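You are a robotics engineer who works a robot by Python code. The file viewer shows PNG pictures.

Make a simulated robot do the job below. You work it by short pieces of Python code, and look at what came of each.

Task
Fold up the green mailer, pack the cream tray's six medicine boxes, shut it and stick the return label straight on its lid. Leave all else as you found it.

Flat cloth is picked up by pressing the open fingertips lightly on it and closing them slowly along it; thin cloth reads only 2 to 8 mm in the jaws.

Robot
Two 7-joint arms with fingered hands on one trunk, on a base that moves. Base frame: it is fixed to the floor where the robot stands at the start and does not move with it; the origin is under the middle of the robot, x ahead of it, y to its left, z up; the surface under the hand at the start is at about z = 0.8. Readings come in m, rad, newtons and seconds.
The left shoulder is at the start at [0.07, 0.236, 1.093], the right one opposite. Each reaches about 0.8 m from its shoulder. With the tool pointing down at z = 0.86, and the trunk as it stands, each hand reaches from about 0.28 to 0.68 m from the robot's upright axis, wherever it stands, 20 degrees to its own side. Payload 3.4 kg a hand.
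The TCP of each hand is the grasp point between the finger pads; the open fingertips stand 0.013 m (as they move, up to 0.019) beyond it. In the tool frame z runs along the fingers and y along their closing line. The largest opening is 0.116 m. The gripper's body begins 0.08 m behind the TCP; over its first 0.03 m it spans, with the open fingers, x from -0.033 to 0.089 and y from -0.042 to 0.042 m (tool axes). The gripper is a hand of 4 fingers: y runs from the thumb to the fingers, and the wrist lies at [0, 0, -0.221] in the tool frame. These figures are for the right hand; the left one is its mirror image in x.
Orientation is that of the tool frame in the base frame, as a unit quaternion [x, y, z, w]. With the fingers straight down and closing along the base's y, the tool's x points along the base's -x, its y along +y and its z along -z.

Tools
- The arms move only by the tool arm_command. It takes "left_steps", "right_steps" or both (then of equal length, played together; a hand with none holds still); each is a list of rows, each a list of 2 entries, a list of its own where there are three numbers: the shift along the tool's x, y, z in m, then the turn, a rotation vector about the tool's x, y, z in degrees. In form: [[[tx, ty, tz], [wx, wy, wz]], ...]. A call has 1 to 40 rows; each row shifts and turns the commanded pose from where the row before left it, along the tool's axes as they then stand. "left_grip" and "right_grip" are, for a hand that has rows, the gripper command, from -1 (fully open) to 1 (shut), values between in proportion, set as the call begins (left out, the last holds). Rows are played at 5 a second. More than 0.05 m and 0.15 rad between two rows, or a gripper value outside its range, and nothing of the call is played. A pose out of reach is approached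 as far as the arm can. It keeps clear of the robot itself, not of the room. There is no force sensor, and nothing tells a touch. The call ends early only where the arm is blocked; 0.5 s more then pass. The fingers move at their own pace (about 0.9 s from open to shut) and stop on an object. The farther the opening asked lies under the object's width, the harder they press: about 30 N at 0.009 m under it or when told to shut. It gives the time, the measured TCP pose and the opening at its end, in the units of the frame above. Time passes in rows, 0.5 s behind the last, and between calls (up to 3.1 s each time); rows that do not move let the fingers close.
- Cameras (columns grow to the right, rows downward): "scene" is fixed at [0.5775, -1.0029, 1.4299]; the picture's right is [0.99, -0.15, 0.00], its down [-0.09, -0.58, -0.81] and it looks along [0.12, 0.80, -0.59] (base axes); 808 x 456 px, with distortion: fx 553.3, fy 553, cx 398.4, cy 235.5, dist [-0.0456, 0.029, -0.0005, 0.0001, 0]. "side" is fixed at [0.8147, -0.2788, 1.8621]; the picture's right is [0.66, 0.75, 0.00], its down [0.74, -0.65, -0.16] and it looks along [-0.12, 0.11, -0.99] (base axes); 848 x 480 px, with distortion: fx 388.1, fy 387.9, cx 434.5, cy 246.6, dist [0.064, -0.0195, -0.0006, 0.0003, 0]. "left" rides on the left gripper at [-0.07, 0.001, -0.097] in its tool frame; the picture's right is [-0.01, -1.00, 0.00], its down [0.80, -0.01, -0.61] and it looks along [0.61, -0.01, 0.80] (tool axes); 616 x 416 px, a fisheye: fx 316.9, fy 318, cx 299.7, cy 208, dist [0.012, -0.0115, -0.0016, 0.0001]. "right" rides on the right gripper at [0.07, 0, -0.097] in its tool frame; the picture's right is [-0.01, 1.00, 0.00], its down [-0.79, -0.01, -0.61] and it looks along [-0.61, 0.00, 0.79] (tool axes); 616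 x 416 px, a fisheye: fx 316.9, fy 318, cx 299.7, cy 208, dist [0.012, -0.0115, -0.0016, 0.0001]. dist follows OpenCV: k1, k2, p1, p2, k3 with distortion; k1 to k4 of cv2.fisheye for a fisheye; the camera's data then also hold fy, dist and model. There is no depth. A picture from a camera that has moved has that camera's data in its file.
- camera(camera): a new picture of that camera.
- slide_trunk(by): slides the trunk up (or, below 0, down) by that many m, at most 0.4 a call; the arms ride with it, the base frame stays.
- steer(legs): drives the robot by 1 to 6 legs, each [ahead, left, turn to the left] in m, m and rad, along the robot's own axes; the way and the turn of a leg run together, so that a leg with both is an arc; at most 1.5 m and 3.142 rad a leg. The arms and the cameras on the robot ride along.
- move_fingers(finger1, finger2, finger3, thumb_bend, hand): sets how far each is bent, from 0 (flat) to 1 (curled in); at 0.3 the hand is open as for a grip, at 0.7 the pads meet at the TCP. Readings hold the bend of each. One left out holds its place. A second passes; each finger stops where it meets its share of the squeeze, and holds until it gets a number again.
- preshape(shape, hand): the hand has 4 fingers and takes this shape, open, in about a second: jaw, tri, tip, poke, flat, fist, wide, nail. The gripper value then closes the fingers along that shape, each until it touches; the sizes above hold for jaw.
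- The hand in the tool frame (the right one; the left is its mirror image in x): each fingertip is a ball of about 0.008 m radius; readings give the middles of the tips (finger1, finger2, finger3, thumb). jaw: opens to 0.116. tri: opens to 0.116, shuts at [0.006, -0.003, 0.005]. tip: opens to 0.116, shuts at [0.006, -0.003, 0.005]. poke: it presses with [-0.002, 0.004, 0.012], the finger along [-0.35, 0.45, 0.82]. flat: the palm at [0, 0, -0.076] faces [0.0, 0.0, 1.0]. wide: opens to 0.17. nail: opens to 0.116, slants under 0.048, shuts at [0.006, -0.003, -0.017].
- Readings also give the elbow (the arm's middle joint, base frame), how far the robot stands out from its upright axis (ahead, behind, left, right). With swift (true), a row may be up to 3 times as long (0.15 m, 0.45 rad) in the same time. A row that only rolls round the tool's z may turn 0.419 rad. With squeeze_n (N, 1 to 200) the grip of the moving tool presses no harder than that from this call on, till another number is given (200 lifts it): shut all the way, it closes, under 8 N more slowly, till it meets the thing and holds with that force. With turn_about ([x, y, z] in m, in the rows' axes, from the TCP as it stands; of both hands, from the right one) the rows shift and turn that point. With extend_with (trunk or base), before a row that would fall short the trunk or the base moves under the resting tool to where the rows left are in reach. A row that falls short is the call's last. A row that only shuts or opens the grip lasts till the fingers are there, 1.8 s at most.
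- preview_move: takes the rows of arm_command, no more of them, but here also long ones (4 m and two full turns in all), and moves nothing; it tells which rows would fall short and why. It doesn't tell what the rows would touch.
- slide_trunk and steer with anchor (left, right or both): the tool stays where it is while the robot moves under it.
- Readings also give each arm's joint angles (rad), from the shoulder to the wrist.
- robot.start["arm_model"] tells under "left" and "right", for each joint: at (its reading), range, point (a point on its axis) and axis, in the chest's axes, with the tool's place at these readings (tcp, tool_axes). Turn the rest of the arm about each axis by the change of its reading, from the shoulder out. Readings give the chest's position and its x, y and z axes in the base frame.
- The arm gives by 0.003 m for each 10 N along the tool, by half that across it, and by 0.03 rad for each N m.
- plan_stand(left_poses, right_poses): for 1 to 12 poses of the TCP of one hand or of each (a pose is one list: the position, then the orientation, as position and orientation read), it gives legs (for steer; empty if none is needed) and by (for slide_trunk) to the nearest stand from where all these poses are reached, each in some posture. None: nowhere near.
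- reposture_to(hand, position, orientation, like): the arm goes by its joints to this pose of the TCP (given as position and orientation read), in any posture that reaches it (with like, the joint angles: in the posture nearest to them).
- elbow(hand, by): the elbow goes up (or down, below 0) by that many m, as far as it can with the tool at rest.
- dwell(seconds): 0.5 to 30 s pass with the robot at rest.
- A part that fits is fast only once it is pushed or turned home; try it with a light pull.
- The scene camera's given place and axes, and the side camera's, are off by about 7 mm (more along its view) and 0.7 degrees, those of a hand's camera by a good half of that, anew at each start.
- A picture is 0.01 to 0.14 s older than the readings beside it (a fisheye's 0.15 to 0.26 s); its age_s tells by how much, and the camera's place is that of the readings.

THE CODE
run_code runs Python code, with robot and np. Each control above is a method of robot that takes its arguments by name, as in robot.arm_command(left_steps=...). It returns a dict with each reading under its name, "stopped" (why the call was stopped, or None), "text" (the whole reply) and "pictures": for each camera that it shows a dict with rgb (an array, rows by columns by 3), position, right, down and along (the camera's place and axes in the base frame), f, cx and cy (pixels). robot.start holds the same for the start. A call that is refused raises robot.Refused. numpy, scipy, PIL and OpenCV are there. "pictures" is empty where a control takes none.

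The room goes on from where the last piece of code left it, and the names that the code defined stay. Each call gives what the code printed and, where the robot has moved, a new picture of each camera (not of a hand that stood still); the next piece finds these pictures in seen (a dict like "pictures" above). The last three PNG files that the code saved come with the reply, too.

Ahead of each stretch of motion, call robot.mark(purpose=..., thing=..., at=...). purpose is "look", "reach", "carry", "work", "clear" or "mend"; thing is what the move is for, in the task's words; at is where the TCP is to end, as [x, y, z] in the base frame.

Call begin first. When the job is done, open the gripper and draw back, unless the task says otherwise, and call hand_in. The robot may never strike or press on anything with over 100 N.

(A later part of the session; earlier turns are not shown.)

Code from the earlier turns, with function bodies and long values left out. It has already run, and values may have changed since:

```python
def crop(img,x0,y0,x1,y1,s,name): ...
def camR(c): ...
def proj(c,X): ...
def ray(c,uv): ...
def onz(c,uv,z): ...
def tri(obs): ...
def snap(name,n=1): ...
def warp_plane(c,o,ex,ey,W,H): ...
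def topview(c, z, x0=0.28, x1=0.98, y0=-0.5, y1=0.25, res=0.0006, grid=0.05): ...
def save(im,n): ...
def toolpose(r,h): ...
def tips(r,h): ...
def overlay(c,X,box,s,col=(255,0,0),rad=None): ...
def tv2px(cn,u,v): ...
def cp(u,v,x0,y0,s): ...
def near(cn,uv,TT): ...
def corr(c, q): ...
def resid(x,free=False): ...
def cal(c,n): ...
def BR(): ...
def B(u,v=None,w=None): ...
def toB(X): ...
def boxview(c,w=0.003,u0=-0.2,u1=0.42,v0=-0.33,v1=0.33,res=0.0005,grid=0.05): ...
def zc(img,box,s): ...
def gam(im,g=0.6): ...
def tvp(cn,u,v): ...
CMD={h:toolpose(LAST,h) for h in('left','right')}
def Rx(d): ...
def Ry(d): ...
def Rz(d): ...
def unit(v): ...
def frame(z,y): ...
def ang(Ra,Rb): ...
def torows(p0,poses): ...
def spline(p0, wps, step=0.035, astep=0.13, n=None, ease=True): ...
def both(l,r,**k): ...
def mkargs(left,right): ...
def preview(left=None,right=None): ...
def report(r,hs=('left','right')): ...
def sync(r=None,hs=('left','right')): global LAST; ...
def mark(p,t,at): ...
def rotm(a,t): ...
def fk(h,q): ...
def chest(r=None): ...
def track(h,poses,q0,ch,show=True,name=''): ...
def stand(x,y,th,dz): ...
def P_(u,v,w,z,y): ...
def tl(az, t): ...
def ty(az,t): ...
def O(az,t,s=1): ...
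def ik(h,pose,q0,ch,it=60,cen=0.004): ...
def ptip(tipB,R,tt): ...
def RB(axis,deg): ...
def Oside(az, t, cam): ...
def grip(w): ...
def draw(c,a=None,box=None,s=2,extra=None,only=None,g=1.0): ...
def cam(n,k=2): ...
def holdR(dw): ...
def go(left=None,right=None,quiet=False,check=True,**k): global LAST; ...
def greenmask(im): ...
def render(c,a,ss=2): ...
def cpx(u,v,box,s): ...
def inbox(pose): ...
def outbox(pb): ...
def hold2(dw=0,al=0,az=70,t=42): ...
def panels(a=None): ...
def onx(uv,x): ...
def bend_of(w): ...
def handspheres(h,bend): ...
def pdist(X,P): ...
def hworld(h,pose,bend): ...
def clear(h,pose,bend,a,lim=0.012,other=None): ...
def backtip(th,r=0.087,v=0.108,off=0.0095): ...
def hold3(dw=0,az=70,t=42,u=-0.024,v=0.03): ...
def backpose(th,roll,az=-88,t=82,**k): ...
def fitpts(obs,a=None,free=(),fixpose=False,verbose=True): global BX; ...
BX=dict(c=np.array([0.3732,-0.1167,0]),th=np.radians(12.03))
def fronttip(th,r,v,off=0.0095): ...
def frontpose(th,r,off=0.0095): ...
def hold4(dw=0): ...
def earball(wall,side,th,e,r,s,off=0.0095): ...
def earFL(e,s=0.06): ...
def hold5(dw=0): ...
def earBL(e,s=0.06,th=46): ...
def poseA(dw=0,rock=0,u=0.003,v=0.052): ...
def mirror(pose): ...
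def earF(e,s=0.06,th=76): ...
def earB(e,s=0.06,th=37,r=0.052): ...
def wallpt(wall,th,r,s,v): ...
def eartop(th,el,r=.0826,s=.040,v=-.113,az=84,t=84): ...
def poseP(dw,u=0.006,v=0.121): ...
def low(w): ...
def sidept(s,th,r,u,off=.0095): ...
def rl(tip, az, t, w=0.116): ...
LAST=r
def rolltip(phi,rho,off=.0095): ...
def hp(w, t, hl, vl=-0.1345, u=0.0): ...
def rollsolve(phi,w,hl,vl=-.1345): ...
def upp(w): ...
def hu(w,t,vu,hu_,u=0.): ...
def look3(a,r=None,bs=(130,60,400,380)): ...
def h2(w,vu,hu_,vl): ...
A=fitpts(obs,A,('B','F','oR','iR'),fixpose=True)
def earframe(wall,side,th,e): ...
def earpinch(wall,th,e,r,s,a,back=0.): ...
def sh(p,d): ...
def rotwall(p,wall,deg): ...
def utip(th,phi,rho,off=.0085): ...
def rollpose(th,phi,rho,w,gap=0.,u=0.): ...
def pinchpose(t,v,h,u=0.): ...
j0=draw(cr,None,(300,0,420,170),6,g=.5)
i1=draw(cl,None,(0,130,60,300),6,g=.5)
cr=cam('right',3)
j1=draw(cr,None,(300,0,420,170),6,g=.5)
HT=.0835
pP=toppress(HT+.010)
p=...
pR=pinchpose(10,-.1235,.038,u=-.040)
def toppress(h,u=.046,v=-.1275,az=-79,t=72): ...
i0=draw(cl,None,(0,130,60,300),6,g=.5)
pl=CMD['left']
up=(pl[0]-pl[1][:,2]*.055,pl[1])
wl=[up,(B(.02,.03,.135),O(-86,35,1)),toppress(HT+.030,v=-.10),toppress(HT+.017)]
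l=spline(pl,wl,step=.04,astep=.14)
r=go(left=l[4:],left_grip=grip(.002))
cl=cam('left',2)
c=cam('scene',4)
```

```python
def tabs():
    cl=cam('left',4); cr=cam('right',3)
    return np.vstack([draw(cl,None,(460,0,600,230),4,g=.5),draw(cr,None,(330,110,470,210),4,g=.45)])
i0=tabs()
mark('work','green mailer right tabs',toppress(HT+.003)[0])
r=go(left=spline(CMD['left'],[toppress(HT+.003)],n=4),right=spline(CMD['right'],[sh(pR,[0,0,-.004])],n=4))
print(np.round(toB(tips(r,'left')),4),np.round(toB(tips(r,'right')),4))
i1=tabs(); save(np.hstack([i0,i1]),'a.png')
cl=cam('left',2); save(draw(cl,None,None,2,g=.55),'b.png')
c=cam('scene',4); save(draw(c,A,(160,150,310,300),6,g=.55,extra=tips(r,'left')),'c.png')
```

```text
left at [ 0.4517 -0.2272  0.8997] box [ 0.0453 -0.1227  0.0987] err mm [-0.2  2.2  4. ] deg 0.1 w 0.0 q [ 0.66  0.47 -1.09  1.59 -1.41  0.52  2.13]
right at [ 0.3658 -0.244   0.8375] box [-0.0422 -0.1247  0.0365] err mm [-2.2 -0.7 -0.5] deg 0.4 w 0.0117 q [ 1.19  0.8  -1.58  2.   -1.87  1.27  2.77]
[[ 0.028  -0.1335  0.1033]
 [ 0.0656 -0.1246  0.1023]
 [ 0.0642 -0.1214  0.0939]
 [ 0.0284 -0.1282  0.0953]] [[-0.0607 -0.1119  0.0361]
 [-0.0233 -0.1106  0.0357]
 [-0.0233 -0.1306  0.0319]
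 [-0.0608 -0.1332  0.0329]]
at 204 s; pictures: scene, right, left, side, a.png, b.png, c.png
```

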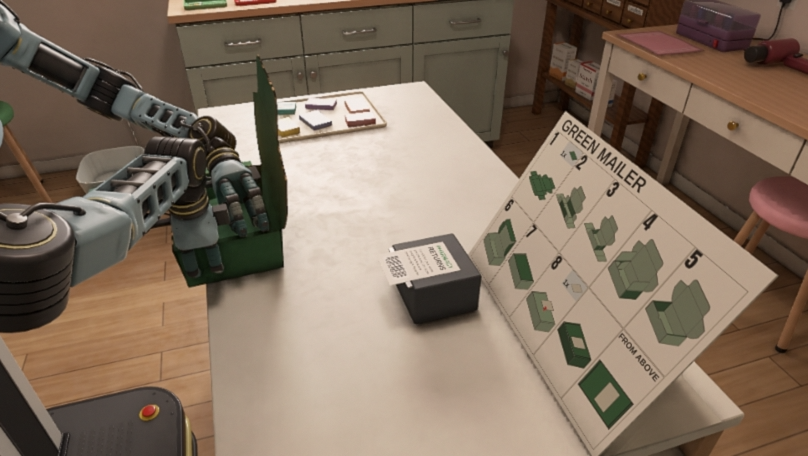

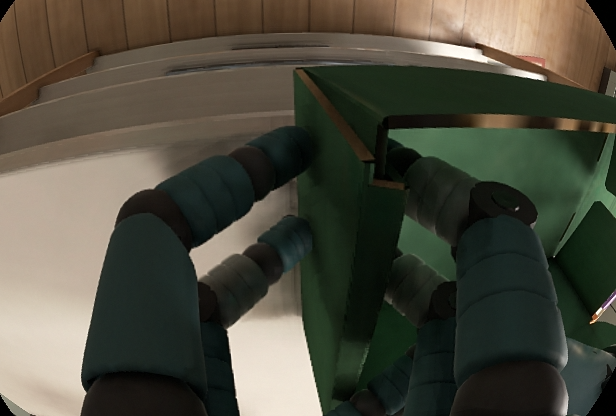

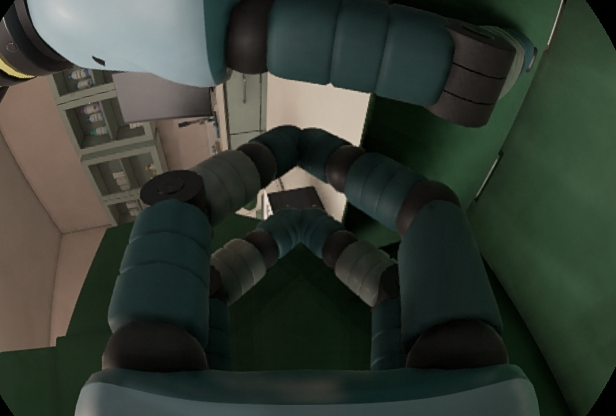

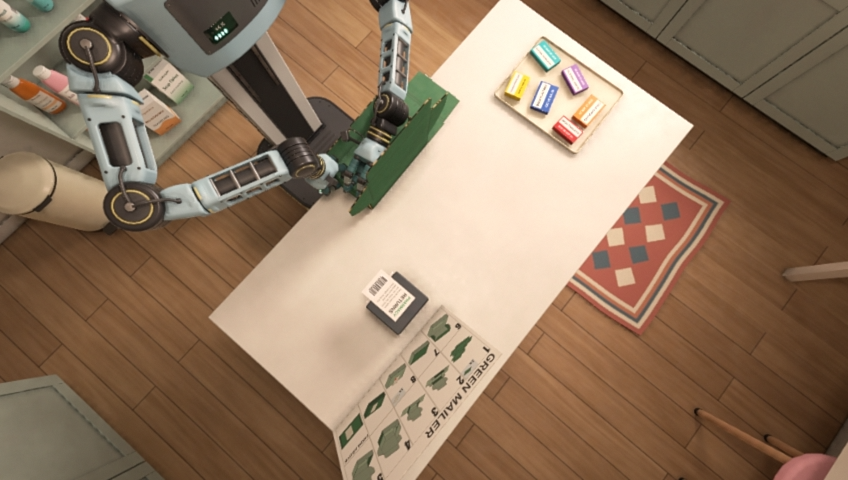

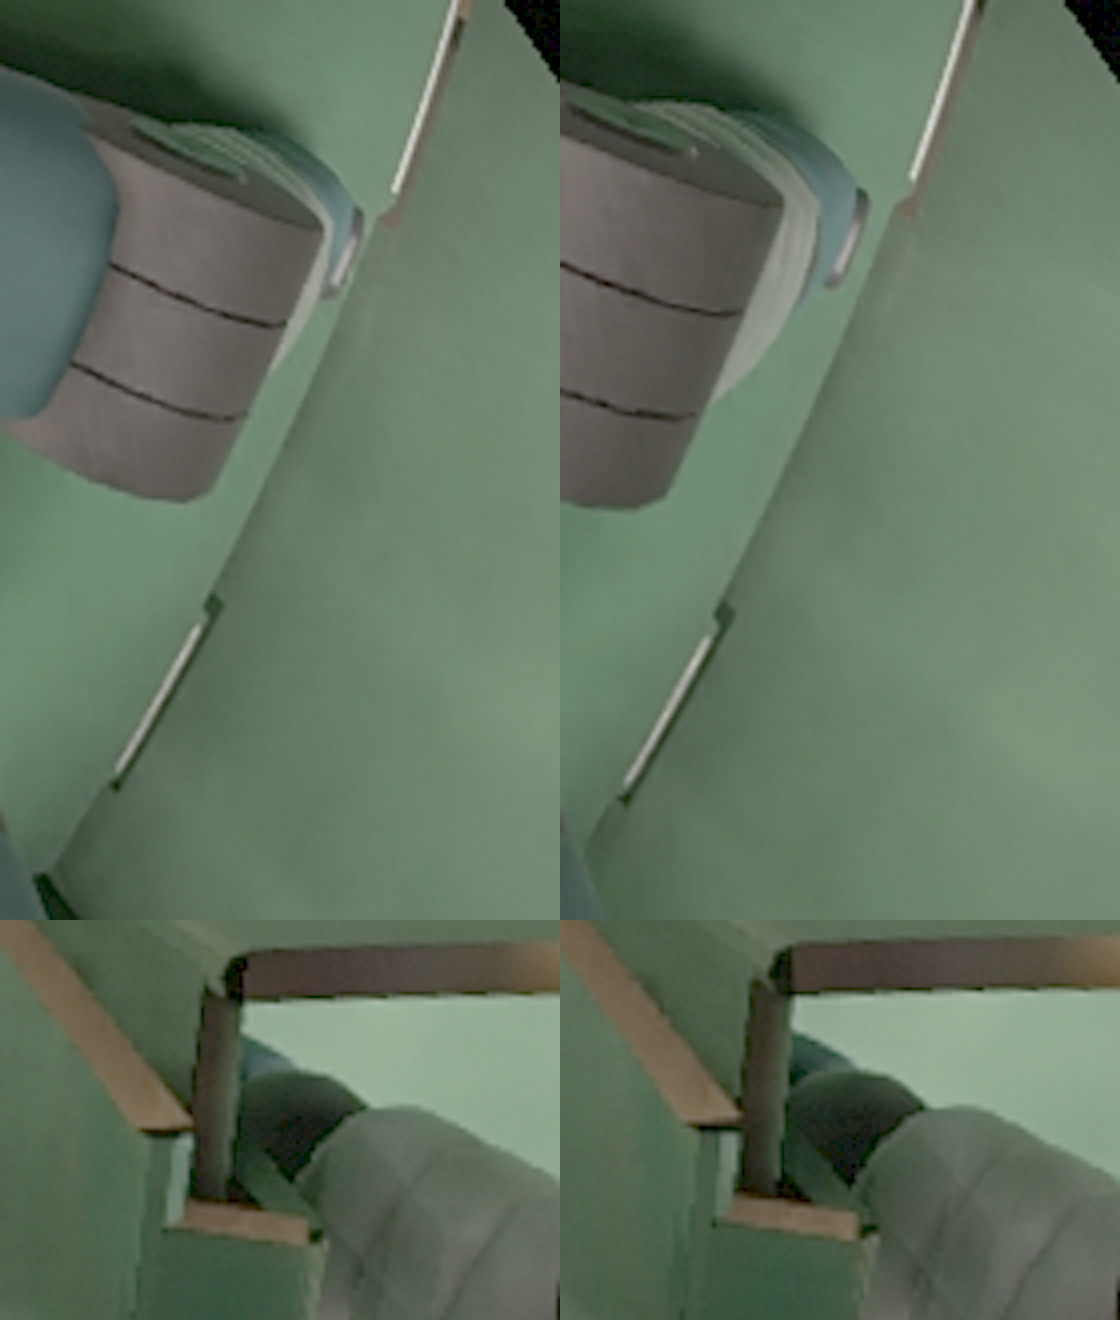

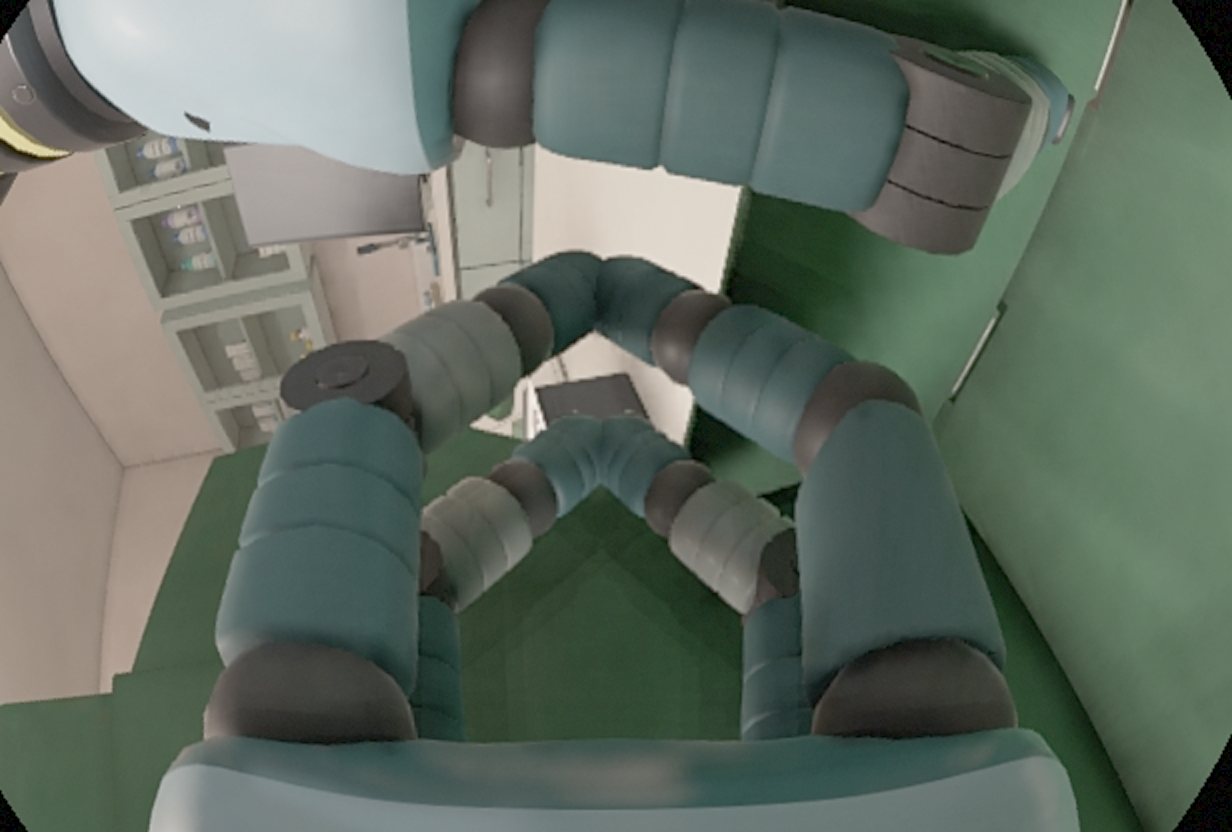

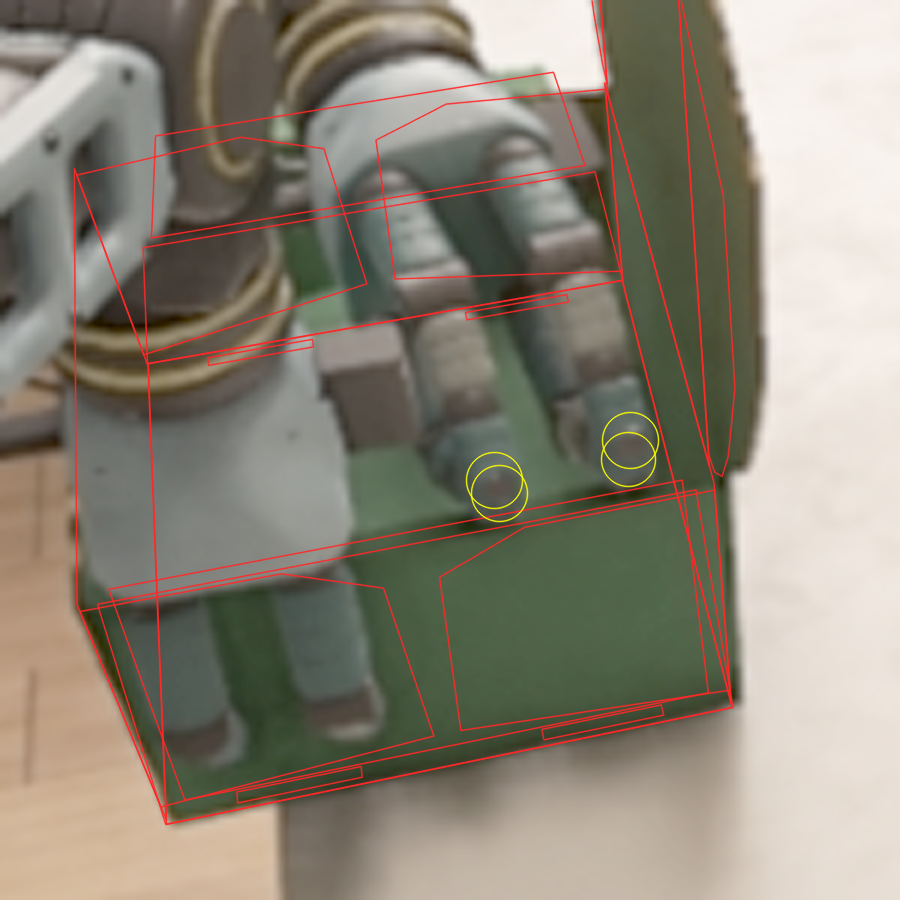

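```python
i0=tabs()
r=go(left=[toppress(HT+.000),toppress(HT-.003)],right=[sh(pR,[0,0,-.005])])
print(np.round(toB(tips(r,'left')),4),np.round(toB(tips(r,'right')),4))
i1=tabs(); save(np.hstack([i0,i1]),'a.png')
```

```text
left at [ 0.45   -0.2275  0.8967] box [ 0.0436 -0.1227  0.0957] err mm [-1.9  2.2  7. ] deg 0.3 w 0.0 q [ 0.65  0.46 -1.09  1.58 -1.4   0.52  2.1 ]
right at [ 0.3658 -0.2444  0.8382] box [-0.0422 -0.1251  0.0372] err mm [-2.2 -1.1  1.2] deg 0.5 w 0.0117 q [ 1.19  0.8  -1.58  1.99 -1.87  1.26  2.76]
[[ 0.0272 -0.1346  0.1019]
 [ 0.0631 -0.1244  0.0993]
 [ 0.0629 -0.122   0.0916]
 [ 0.0265 -0.1285  0.0944]] [[-0.0608 -0.1123  0.0368]
 [-0.0234 -0.111   0.0364]
 [-0.0234 -0.131   0.0326]
 [-0.0609 -0.1335  0.0336]]
at 204 s; pictures: scene, side, a.png
```

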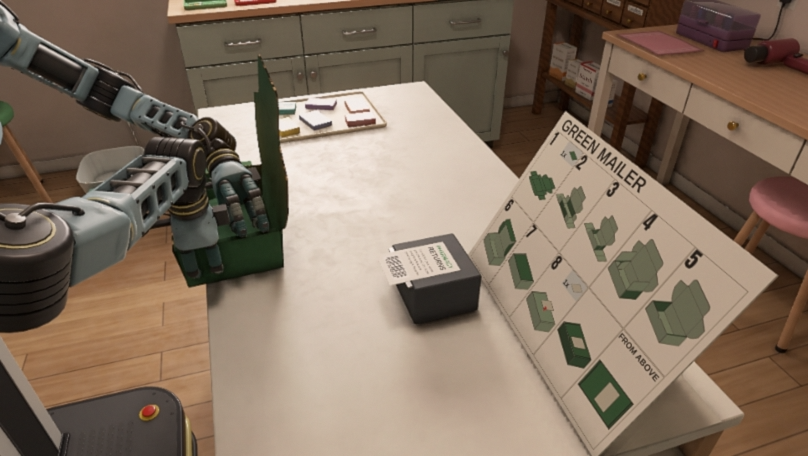

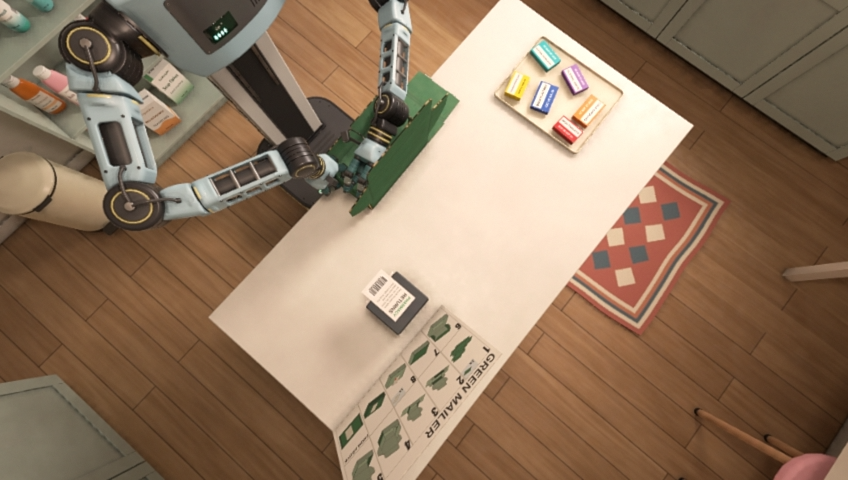

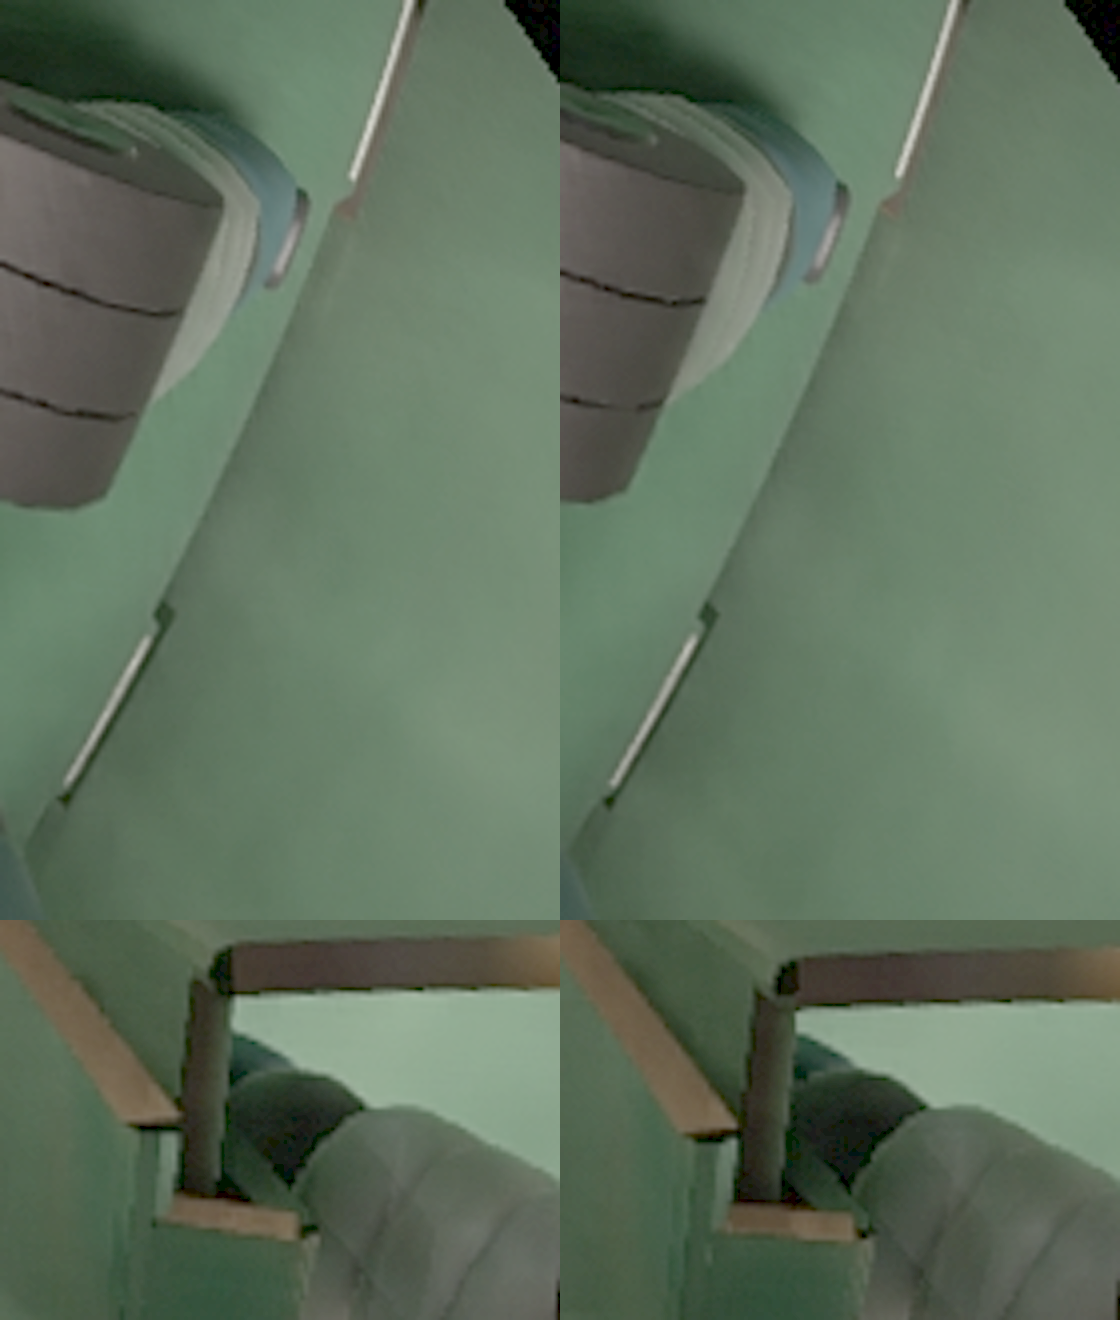

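```python
mark('work','green mailer right tabs',toppress(HT+.016)[0])
r=go(right=[sh(pR,[0,.001,-.002])]*2,right_grip=grip(.026),squeeze_n=200)
i0=tabs()
r=go(left=[toppress(HT+.003),toppress(HT+.008),toppress(HT+.013),toppress(HT+.016),toppress(HT+.016)])
i1=tabs(); save(np.hstack([i0,i1]),'a.png')
print(np.round(toB(tips(r,'right')),4))
```

```text
right at [ 0.3656 -0.2416  0.8402] box [-0.0419 -0.1223  0.0392] err mm [-1.9  0.7  0.2] deg 0.2 w 0.0271 q [ 1.19  0.8  -1.58  2.   -1.87  1.27  2.77]
left at [ 0.4515 -0.2275  0.9099] box [ 0.0451 -0.123   0.1089] err mm [-0.4  2.   1.2] deg 0.1 w 0.0 q [ 0.68  0.48 -1.1   1.62 -1.44  0.51  2.18]
[[-0.0595 -0.1019  0.0381]
 [-0.0207 -0.1013  0.0371]
 [-0.0212 -0.1439  0.0296]
 [-0.0598 -0.1434  0.0297]]
at 207 s; pictures: scene, right, left, side, a.png
```

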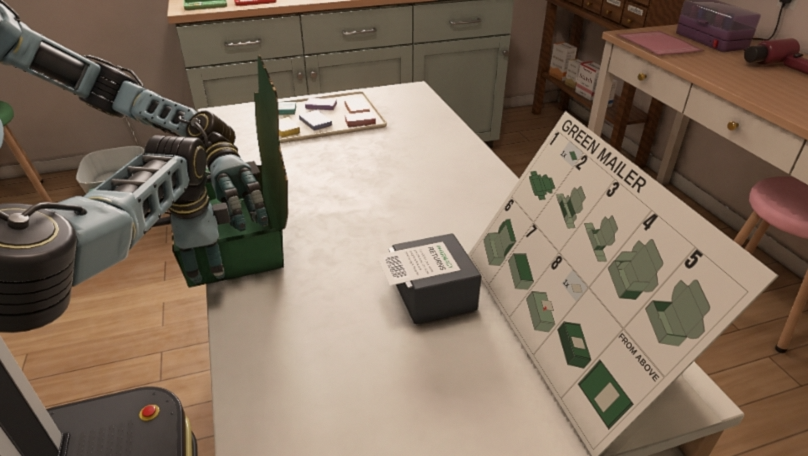

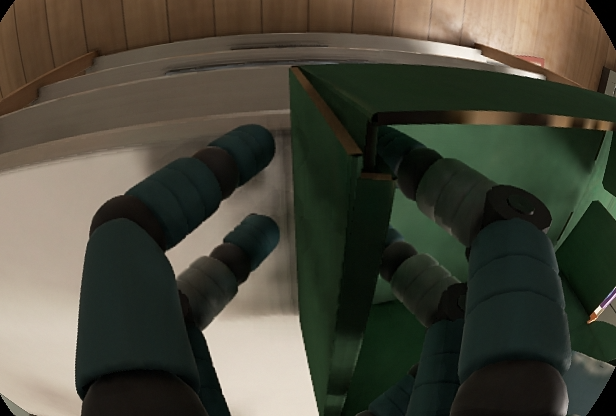

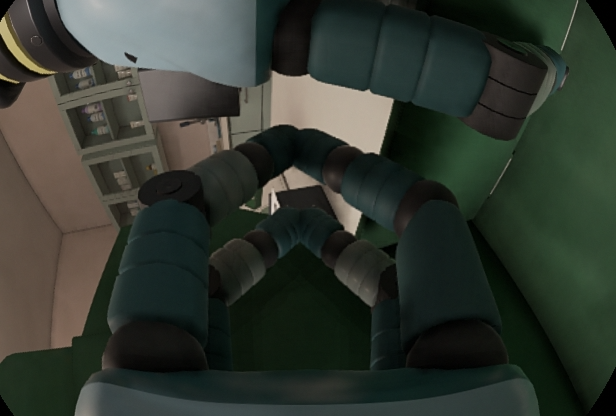

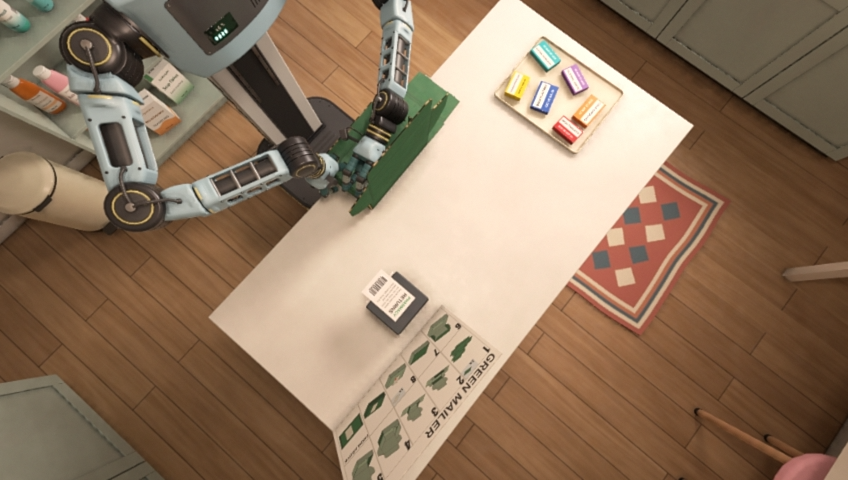

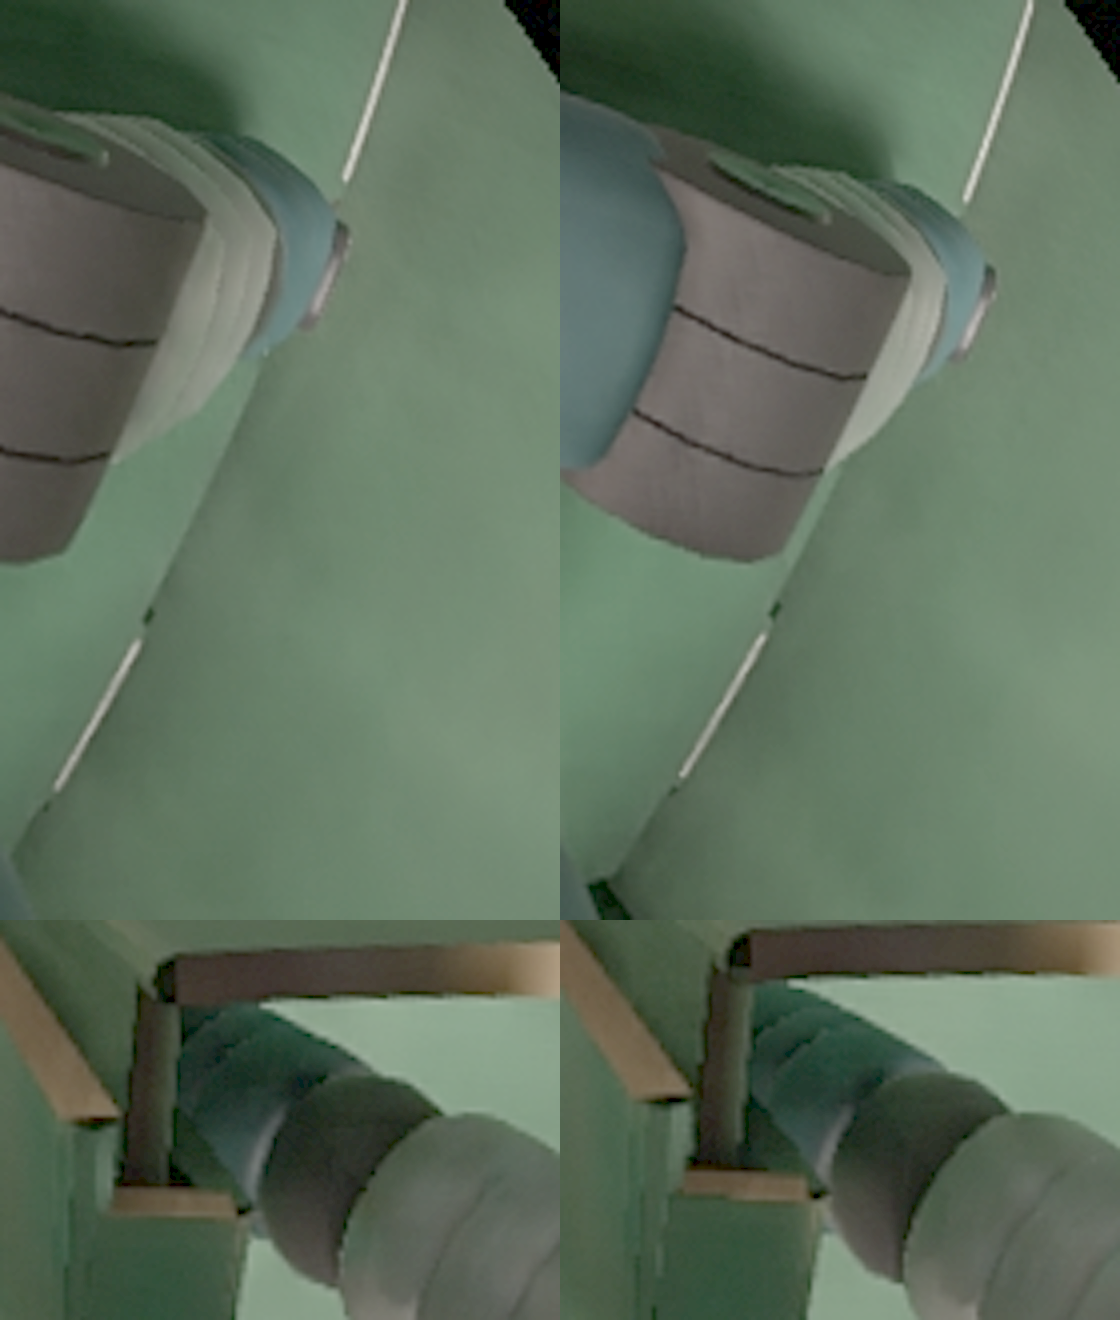

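```python
def holdR(dw): return ptip([-.005,-.040,.0095+dw],O(90,18,1),low(.026))
M=mirror
preL=M(rl([-.062,-.309,-.016],84,86))
wl=[toppress(HT+.035,v=-.07),(B(.0,.10,.15),O(-84,76,1)),M(rl([-.04,-.25,.065],84,84)),M(rl([-.061,-.311,.018],84,86)),preL]
pr=CMD['right']
wr=[sh(pr,[.004,-.004,.045]),(B(-.025,-.105,.112),O(90,14,1)),(B(-.012,-.045,.100),O(90,18,1)),holdR(.03),holdR(.004),holdR(-.0045)]
l,rr=both(wl,wr,step=.04,astep=.13)
a=dict(A,eBL=81,eFL=81)
for p,q in zip(l,rr): print(np.round(toB(p[0]),3),np.round(toB(q[0]),3),clear('left',p,.3 if toB(p[0])[1]>-.03 else .7,a,.01,('right',q,.62)),'|',clear('right',q,.62,a,.005))
preview(l,rr);
```

```text
[ 0.046 -0.105  0.115] [-0.04  -0.125  0.049] HAND f4.1~f2.0 23 | 
[ 0.046 -0.07   0.126] [-0.038 -0.126  0.067] HAND f4.tip~f2.0 30 | iR~f2.tip 4; iR~f1.tip 4
[ 0.041 -0.034  0.134] [-0.036 -0.127  0.083]  | iR~f2.tip 4; iR~f1.tip 4
[0.033 0.001 0.14 ] [-0.032 -0.122  0.099]  | 
[0.021 0.037 0.146] [-0.026 -0.108  0.111]  | 
[0.009 0.073 0.149] [-0.022 -0.094  0.111]  | 
[-0.003  0.109  0.15 ] [-0.018 -0.075  0.109] eFL~f4.2 8; eFL~f4.tip 10; eBL~f3.tip 10; eBL~f3.2 10 | 
[-0.016  0.144  0.148] [-0.015 -0.057  0.105]  | 
[-0.031  0.179  0.144] [-0.012 -0.044  0.099]  | 
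[-0.046  0.214  0.138] [-0.009 -0.034  0.088]  | 
[-0.059  0.246  0.131] [-0.006 -0.025  0.07 ]  | 
[-0.071  0.283  0.115] [-0.005 -0.022  0.052]  | 
[-0.079  0.309  0.089] [-0.005 -0.022  0.035]  | 
[-0.081  0.309  0.065] [-0.005 -0.022  0.022]  | base~f4.tip 2; base~f3.tip 2; table~f3.tip 4
[-0.081  0.307  0.05 ] [-0.005 -0.022  0.016]  | base~f4.tip -4; base~f3.tip -4; table~f3.tip -2
every row is in reach
left fingertips at the last pose, as now bent (base frame): [[0.236, 0.166, 0.859], [0.272, 0.177, 0.858], [0.272, 0.178, 0.849], [0.236, 0.168, 0.851]]
right fingertips at the last pose, as now bent (base frame): [[0.361, -0.118, 0.819], [0.399, -0.111, 0.818], [0.406, -0.151, 0.806], [0.368, -0.157, 0.805]]
at 207 s; pictures: scene, side
```

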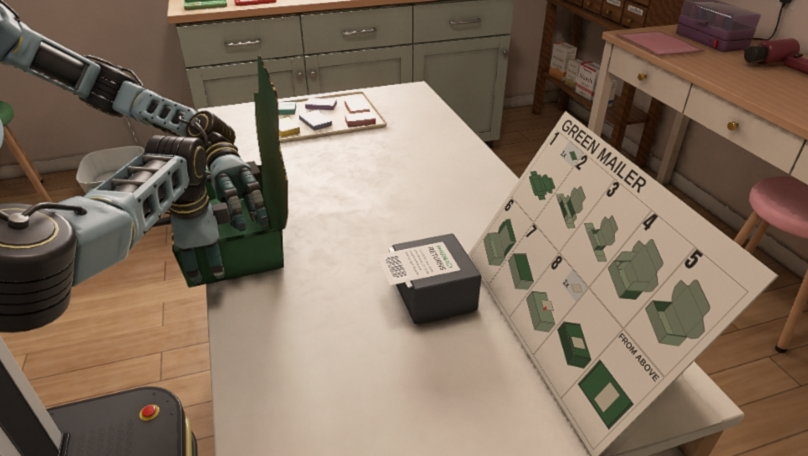

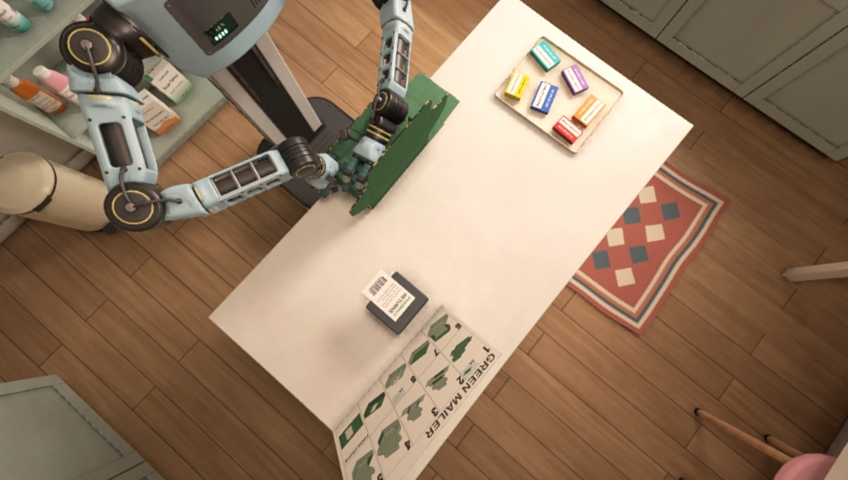

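```python
wr[0]=sh(pr,[.004,0,.045])
l,rr=both(wl,wr,step=.04,astep=.13)
mark('reach','green mailer left side wall',preL[0])
go(left=l[:8],right=rr[:8],quiet=True)
r=go(left=l[8:],right=rr[8:],left_grip=-1)
print(np.round(toB(tips(r,'left')),4),np.round(toB(tips(r,'right')),4))
A.update(eBL=81,eFL=81,F=87,B=86)
c=cam('scene',3); s=cam('side',3); cl=cam('left',2); cr=cam('right',2)
save(draw(c,A,(140,120,320,300),6,g=.55),'a.png'); save(draw(s,A,(300,50,480,230),6,g=.7),'b.png'); save(np.vstack([draw(cr,A,None,1.5,g=.55),draw(cl,A,None,1.5,g=.55)]),'c.png')
```

```text
left at [0.2526 0.1761 0.8516] box [-0.0825  0.3085  0.0506] err mm [-1.5  1.1  0.4] deg 0.2 w 0.1144 q [-0.07  1.08 -0.42  1.17 -0.44  1.6   0.96]
right at [ 0.3839 -0.1359  0.8234] box [-0.006  -0.0213  0.0224] err mm [-1.   0.3  6.2] deg 0.6 w 0.0245 q [ 1.14  0.49 -1.55  1.7  -1.86  1.15  2.75]
[[-0.1001  0.297   0.1157]
 [-0.0626  0.3013  0.1167]
 [-0.0638  0.3102 -0.0157]
 [-0.1017  0.3073 -0.0152]] [[-0.025   0.0001  0.0252]
 [ 0.0138  0.0008  0.0247]
 [ 0.0128 -0.0391  0.0126]
 [-0.0249 -0.0391  0.0122]]
at 212 s; pictures: scene, right, left, side, a.png, b.png, c.png
```

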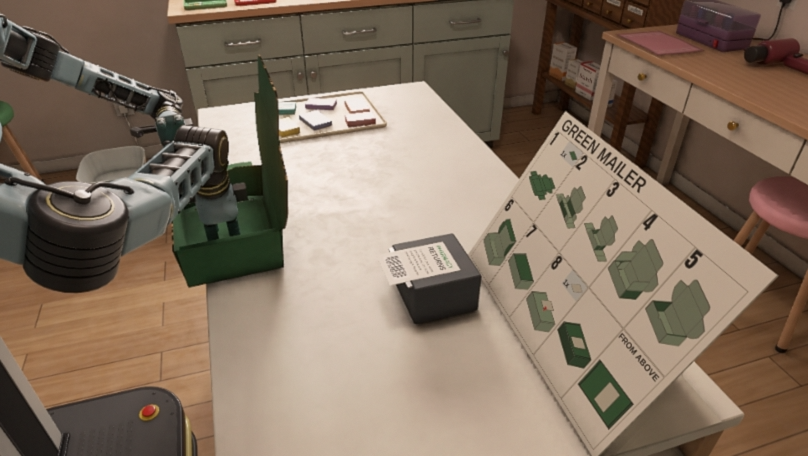

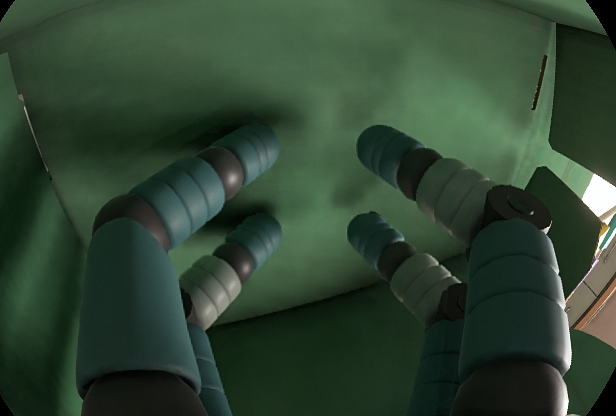

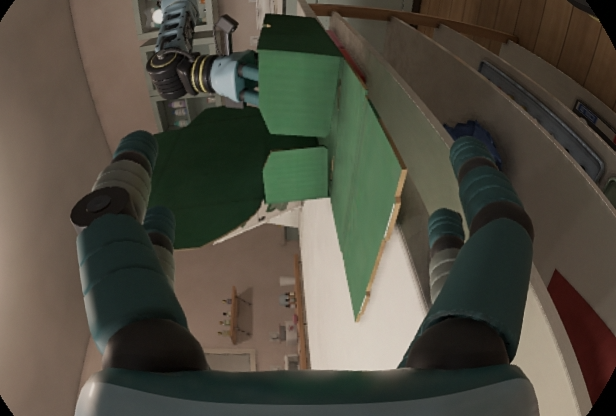

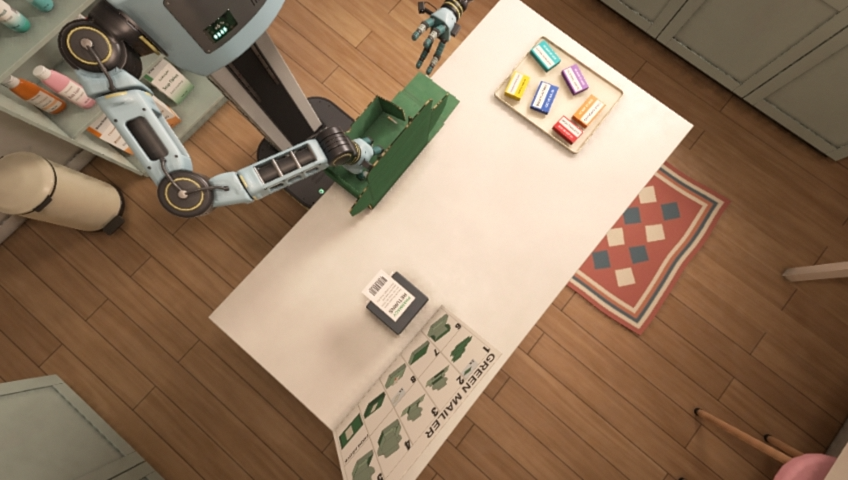

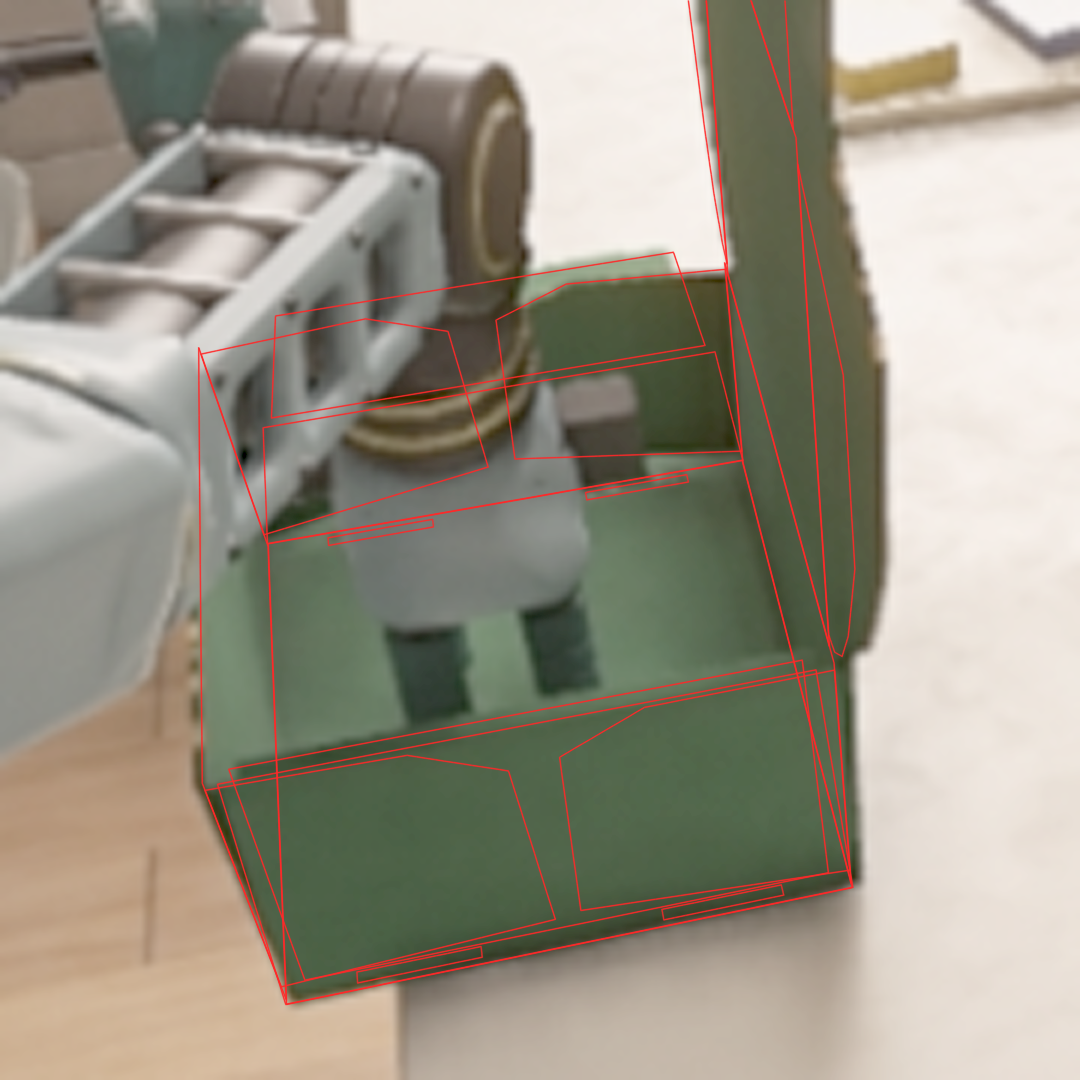

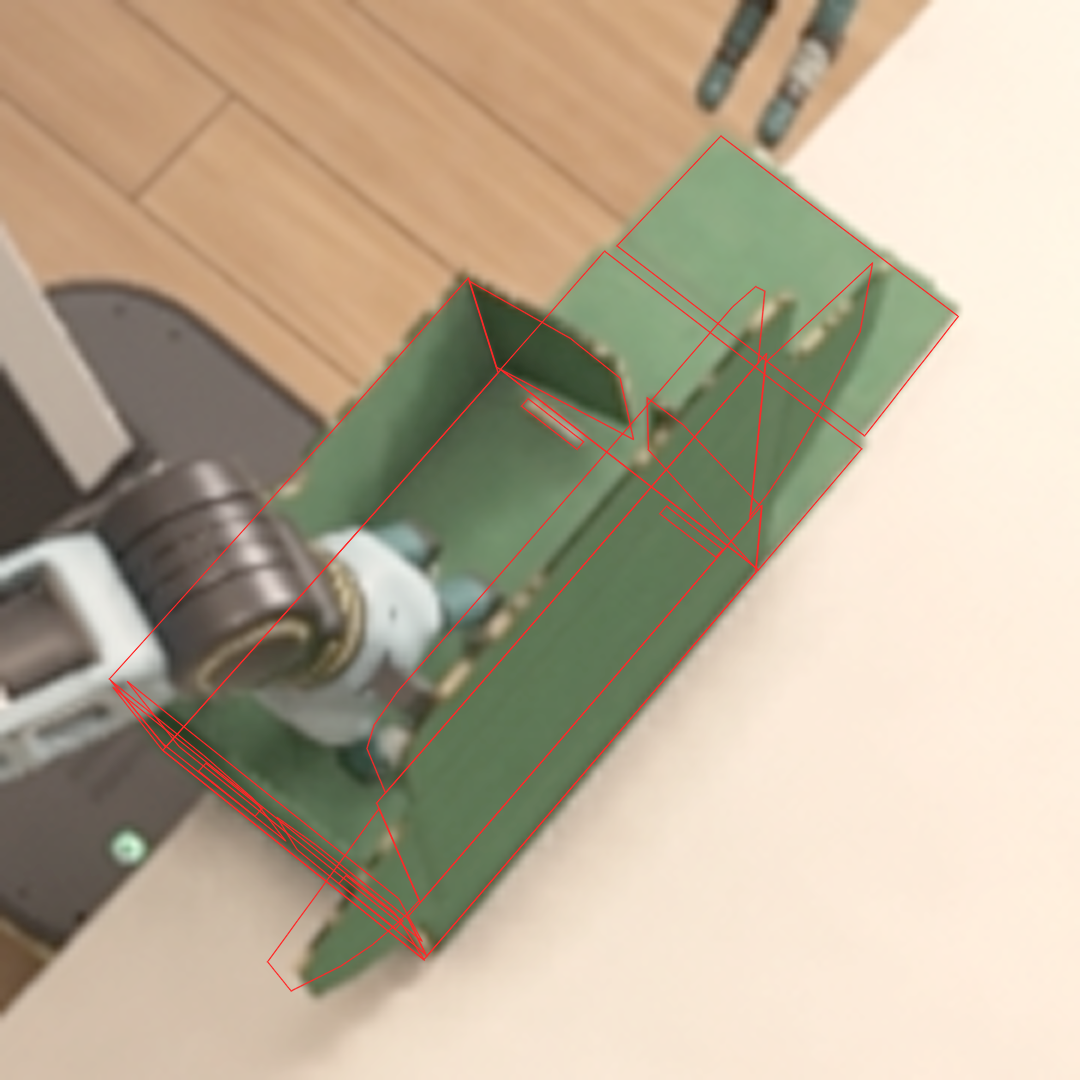

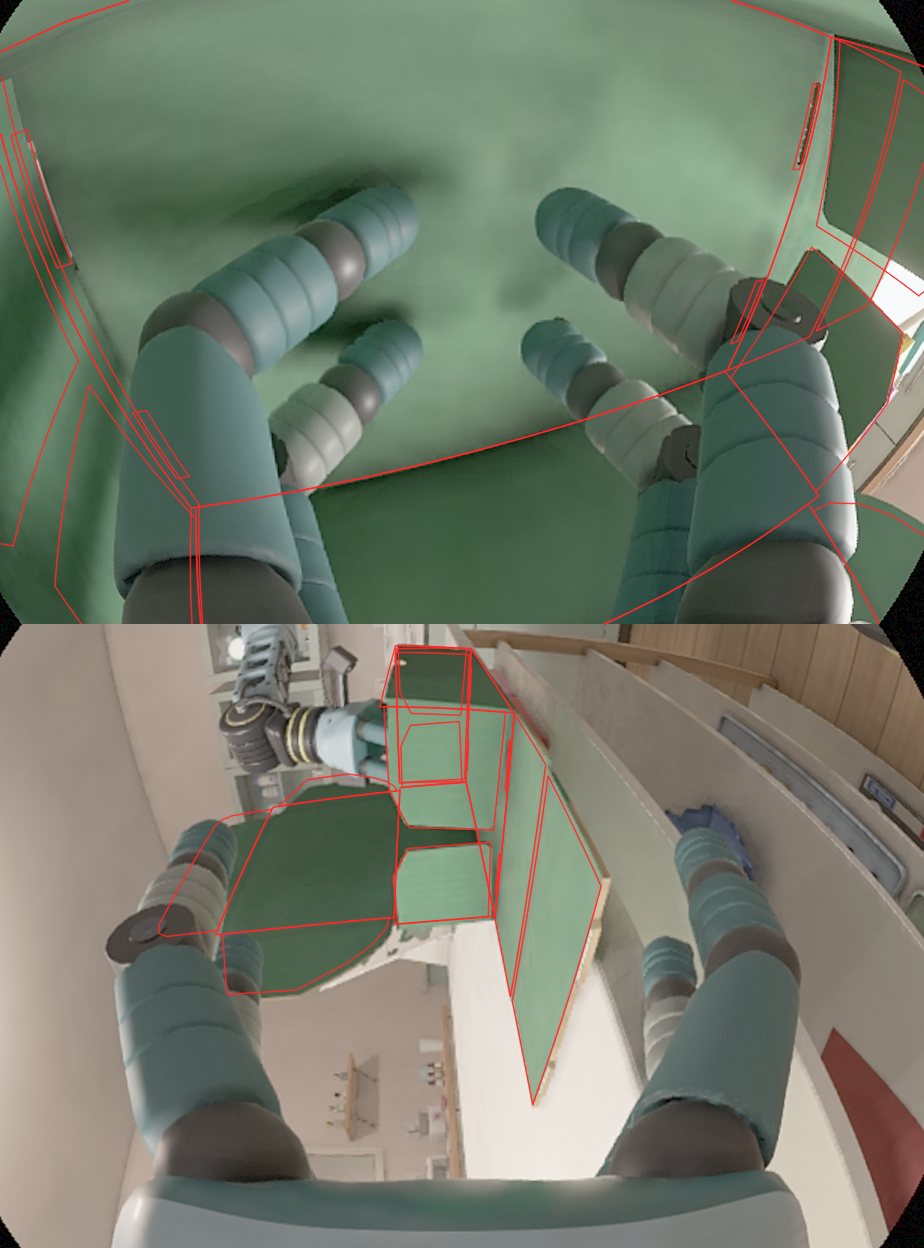

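```python
BX['c']=BX['c']+BR()@np.array([.0004,.0012,0]); BX['th']+=np.radians(.4); A.update(B=84.5,F=85)
UL=-.038
under=[M(rl([-.061,-.270,-.016],84,86))]
lift=[(6,.146,-.061,85,86),(15,.136,-.059,87,86),(26,.115,-.052,90,86),(38,.095,-.038,90,86),(52,.075,-.025,90,87),(68,.062,UL+.019,90,90),(80,.056,UL+.019,90,93),(86,.050,UL+.019,90,96),(86,.042,UL+.019,90,96)]
lp=[M(rl(sidept(-1,th,r,u,.0105),az,t)) for th,r,u,az,t in lift]
Rh=('right',toolpose(LAST,'right'),.62)
for q,p in zip(lift,lp): print(q[0],clear('left',p,.3,dict(A,oL=q[0],eFL=90,eBL=90),.001,Rh))
mark('work','green mailer left side wall',lp[-1][0])
p1=spline(CMD['left'],under,step=.02)
r=go(left=p1+spline(p1[-1],lp,step=.02))
print(np.round(toB(tips(r,'left')),4))
def lookL(a):
    c=cam('scene',3); s=cam('side',3); cl=cam('left',2); cr=cam('right',2)
    save(np.hstack([draw(c,a,(140,110,320,290),4,g=.55),draw(s,a,(300,50,480,230),4,g=.7)]),'a.png'); save(np.vstack([draw(cr,a,None,1.5,g=.55),draw(cl,a,None,1.5,g=.55)]),'c.png')
    return c,s,cl,cr
c,s,cl,cr=lookL(dict(A,oL=86,eFL=88,eBL=88))
```

```text
6 iL~f3.2 -3; iL~f3.1 -1
15 iL~f3.1 -1; iL~f3.2 -0
26 
38 
52 
68 
80 
86 
86 
left at [0.3203 0.0301 0.9112] box [-0.0399  0.1522  0.1102] err mm [-1.9  2.4  1.9] deg 0.3 w 0.1152 q [ 0.09  0.91 -0.51  1.49 -0.48  1.34  1.17]
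[[-0.0586  0.1541  0.176 ]
 [-0.0203  0.1539  0.1757]
 [-0.0209  0.1412  0.0471]
 [-0.059   0.1413  0.0453]]
at 216 s; pictures: scene, left, side, a.png, c.png
```

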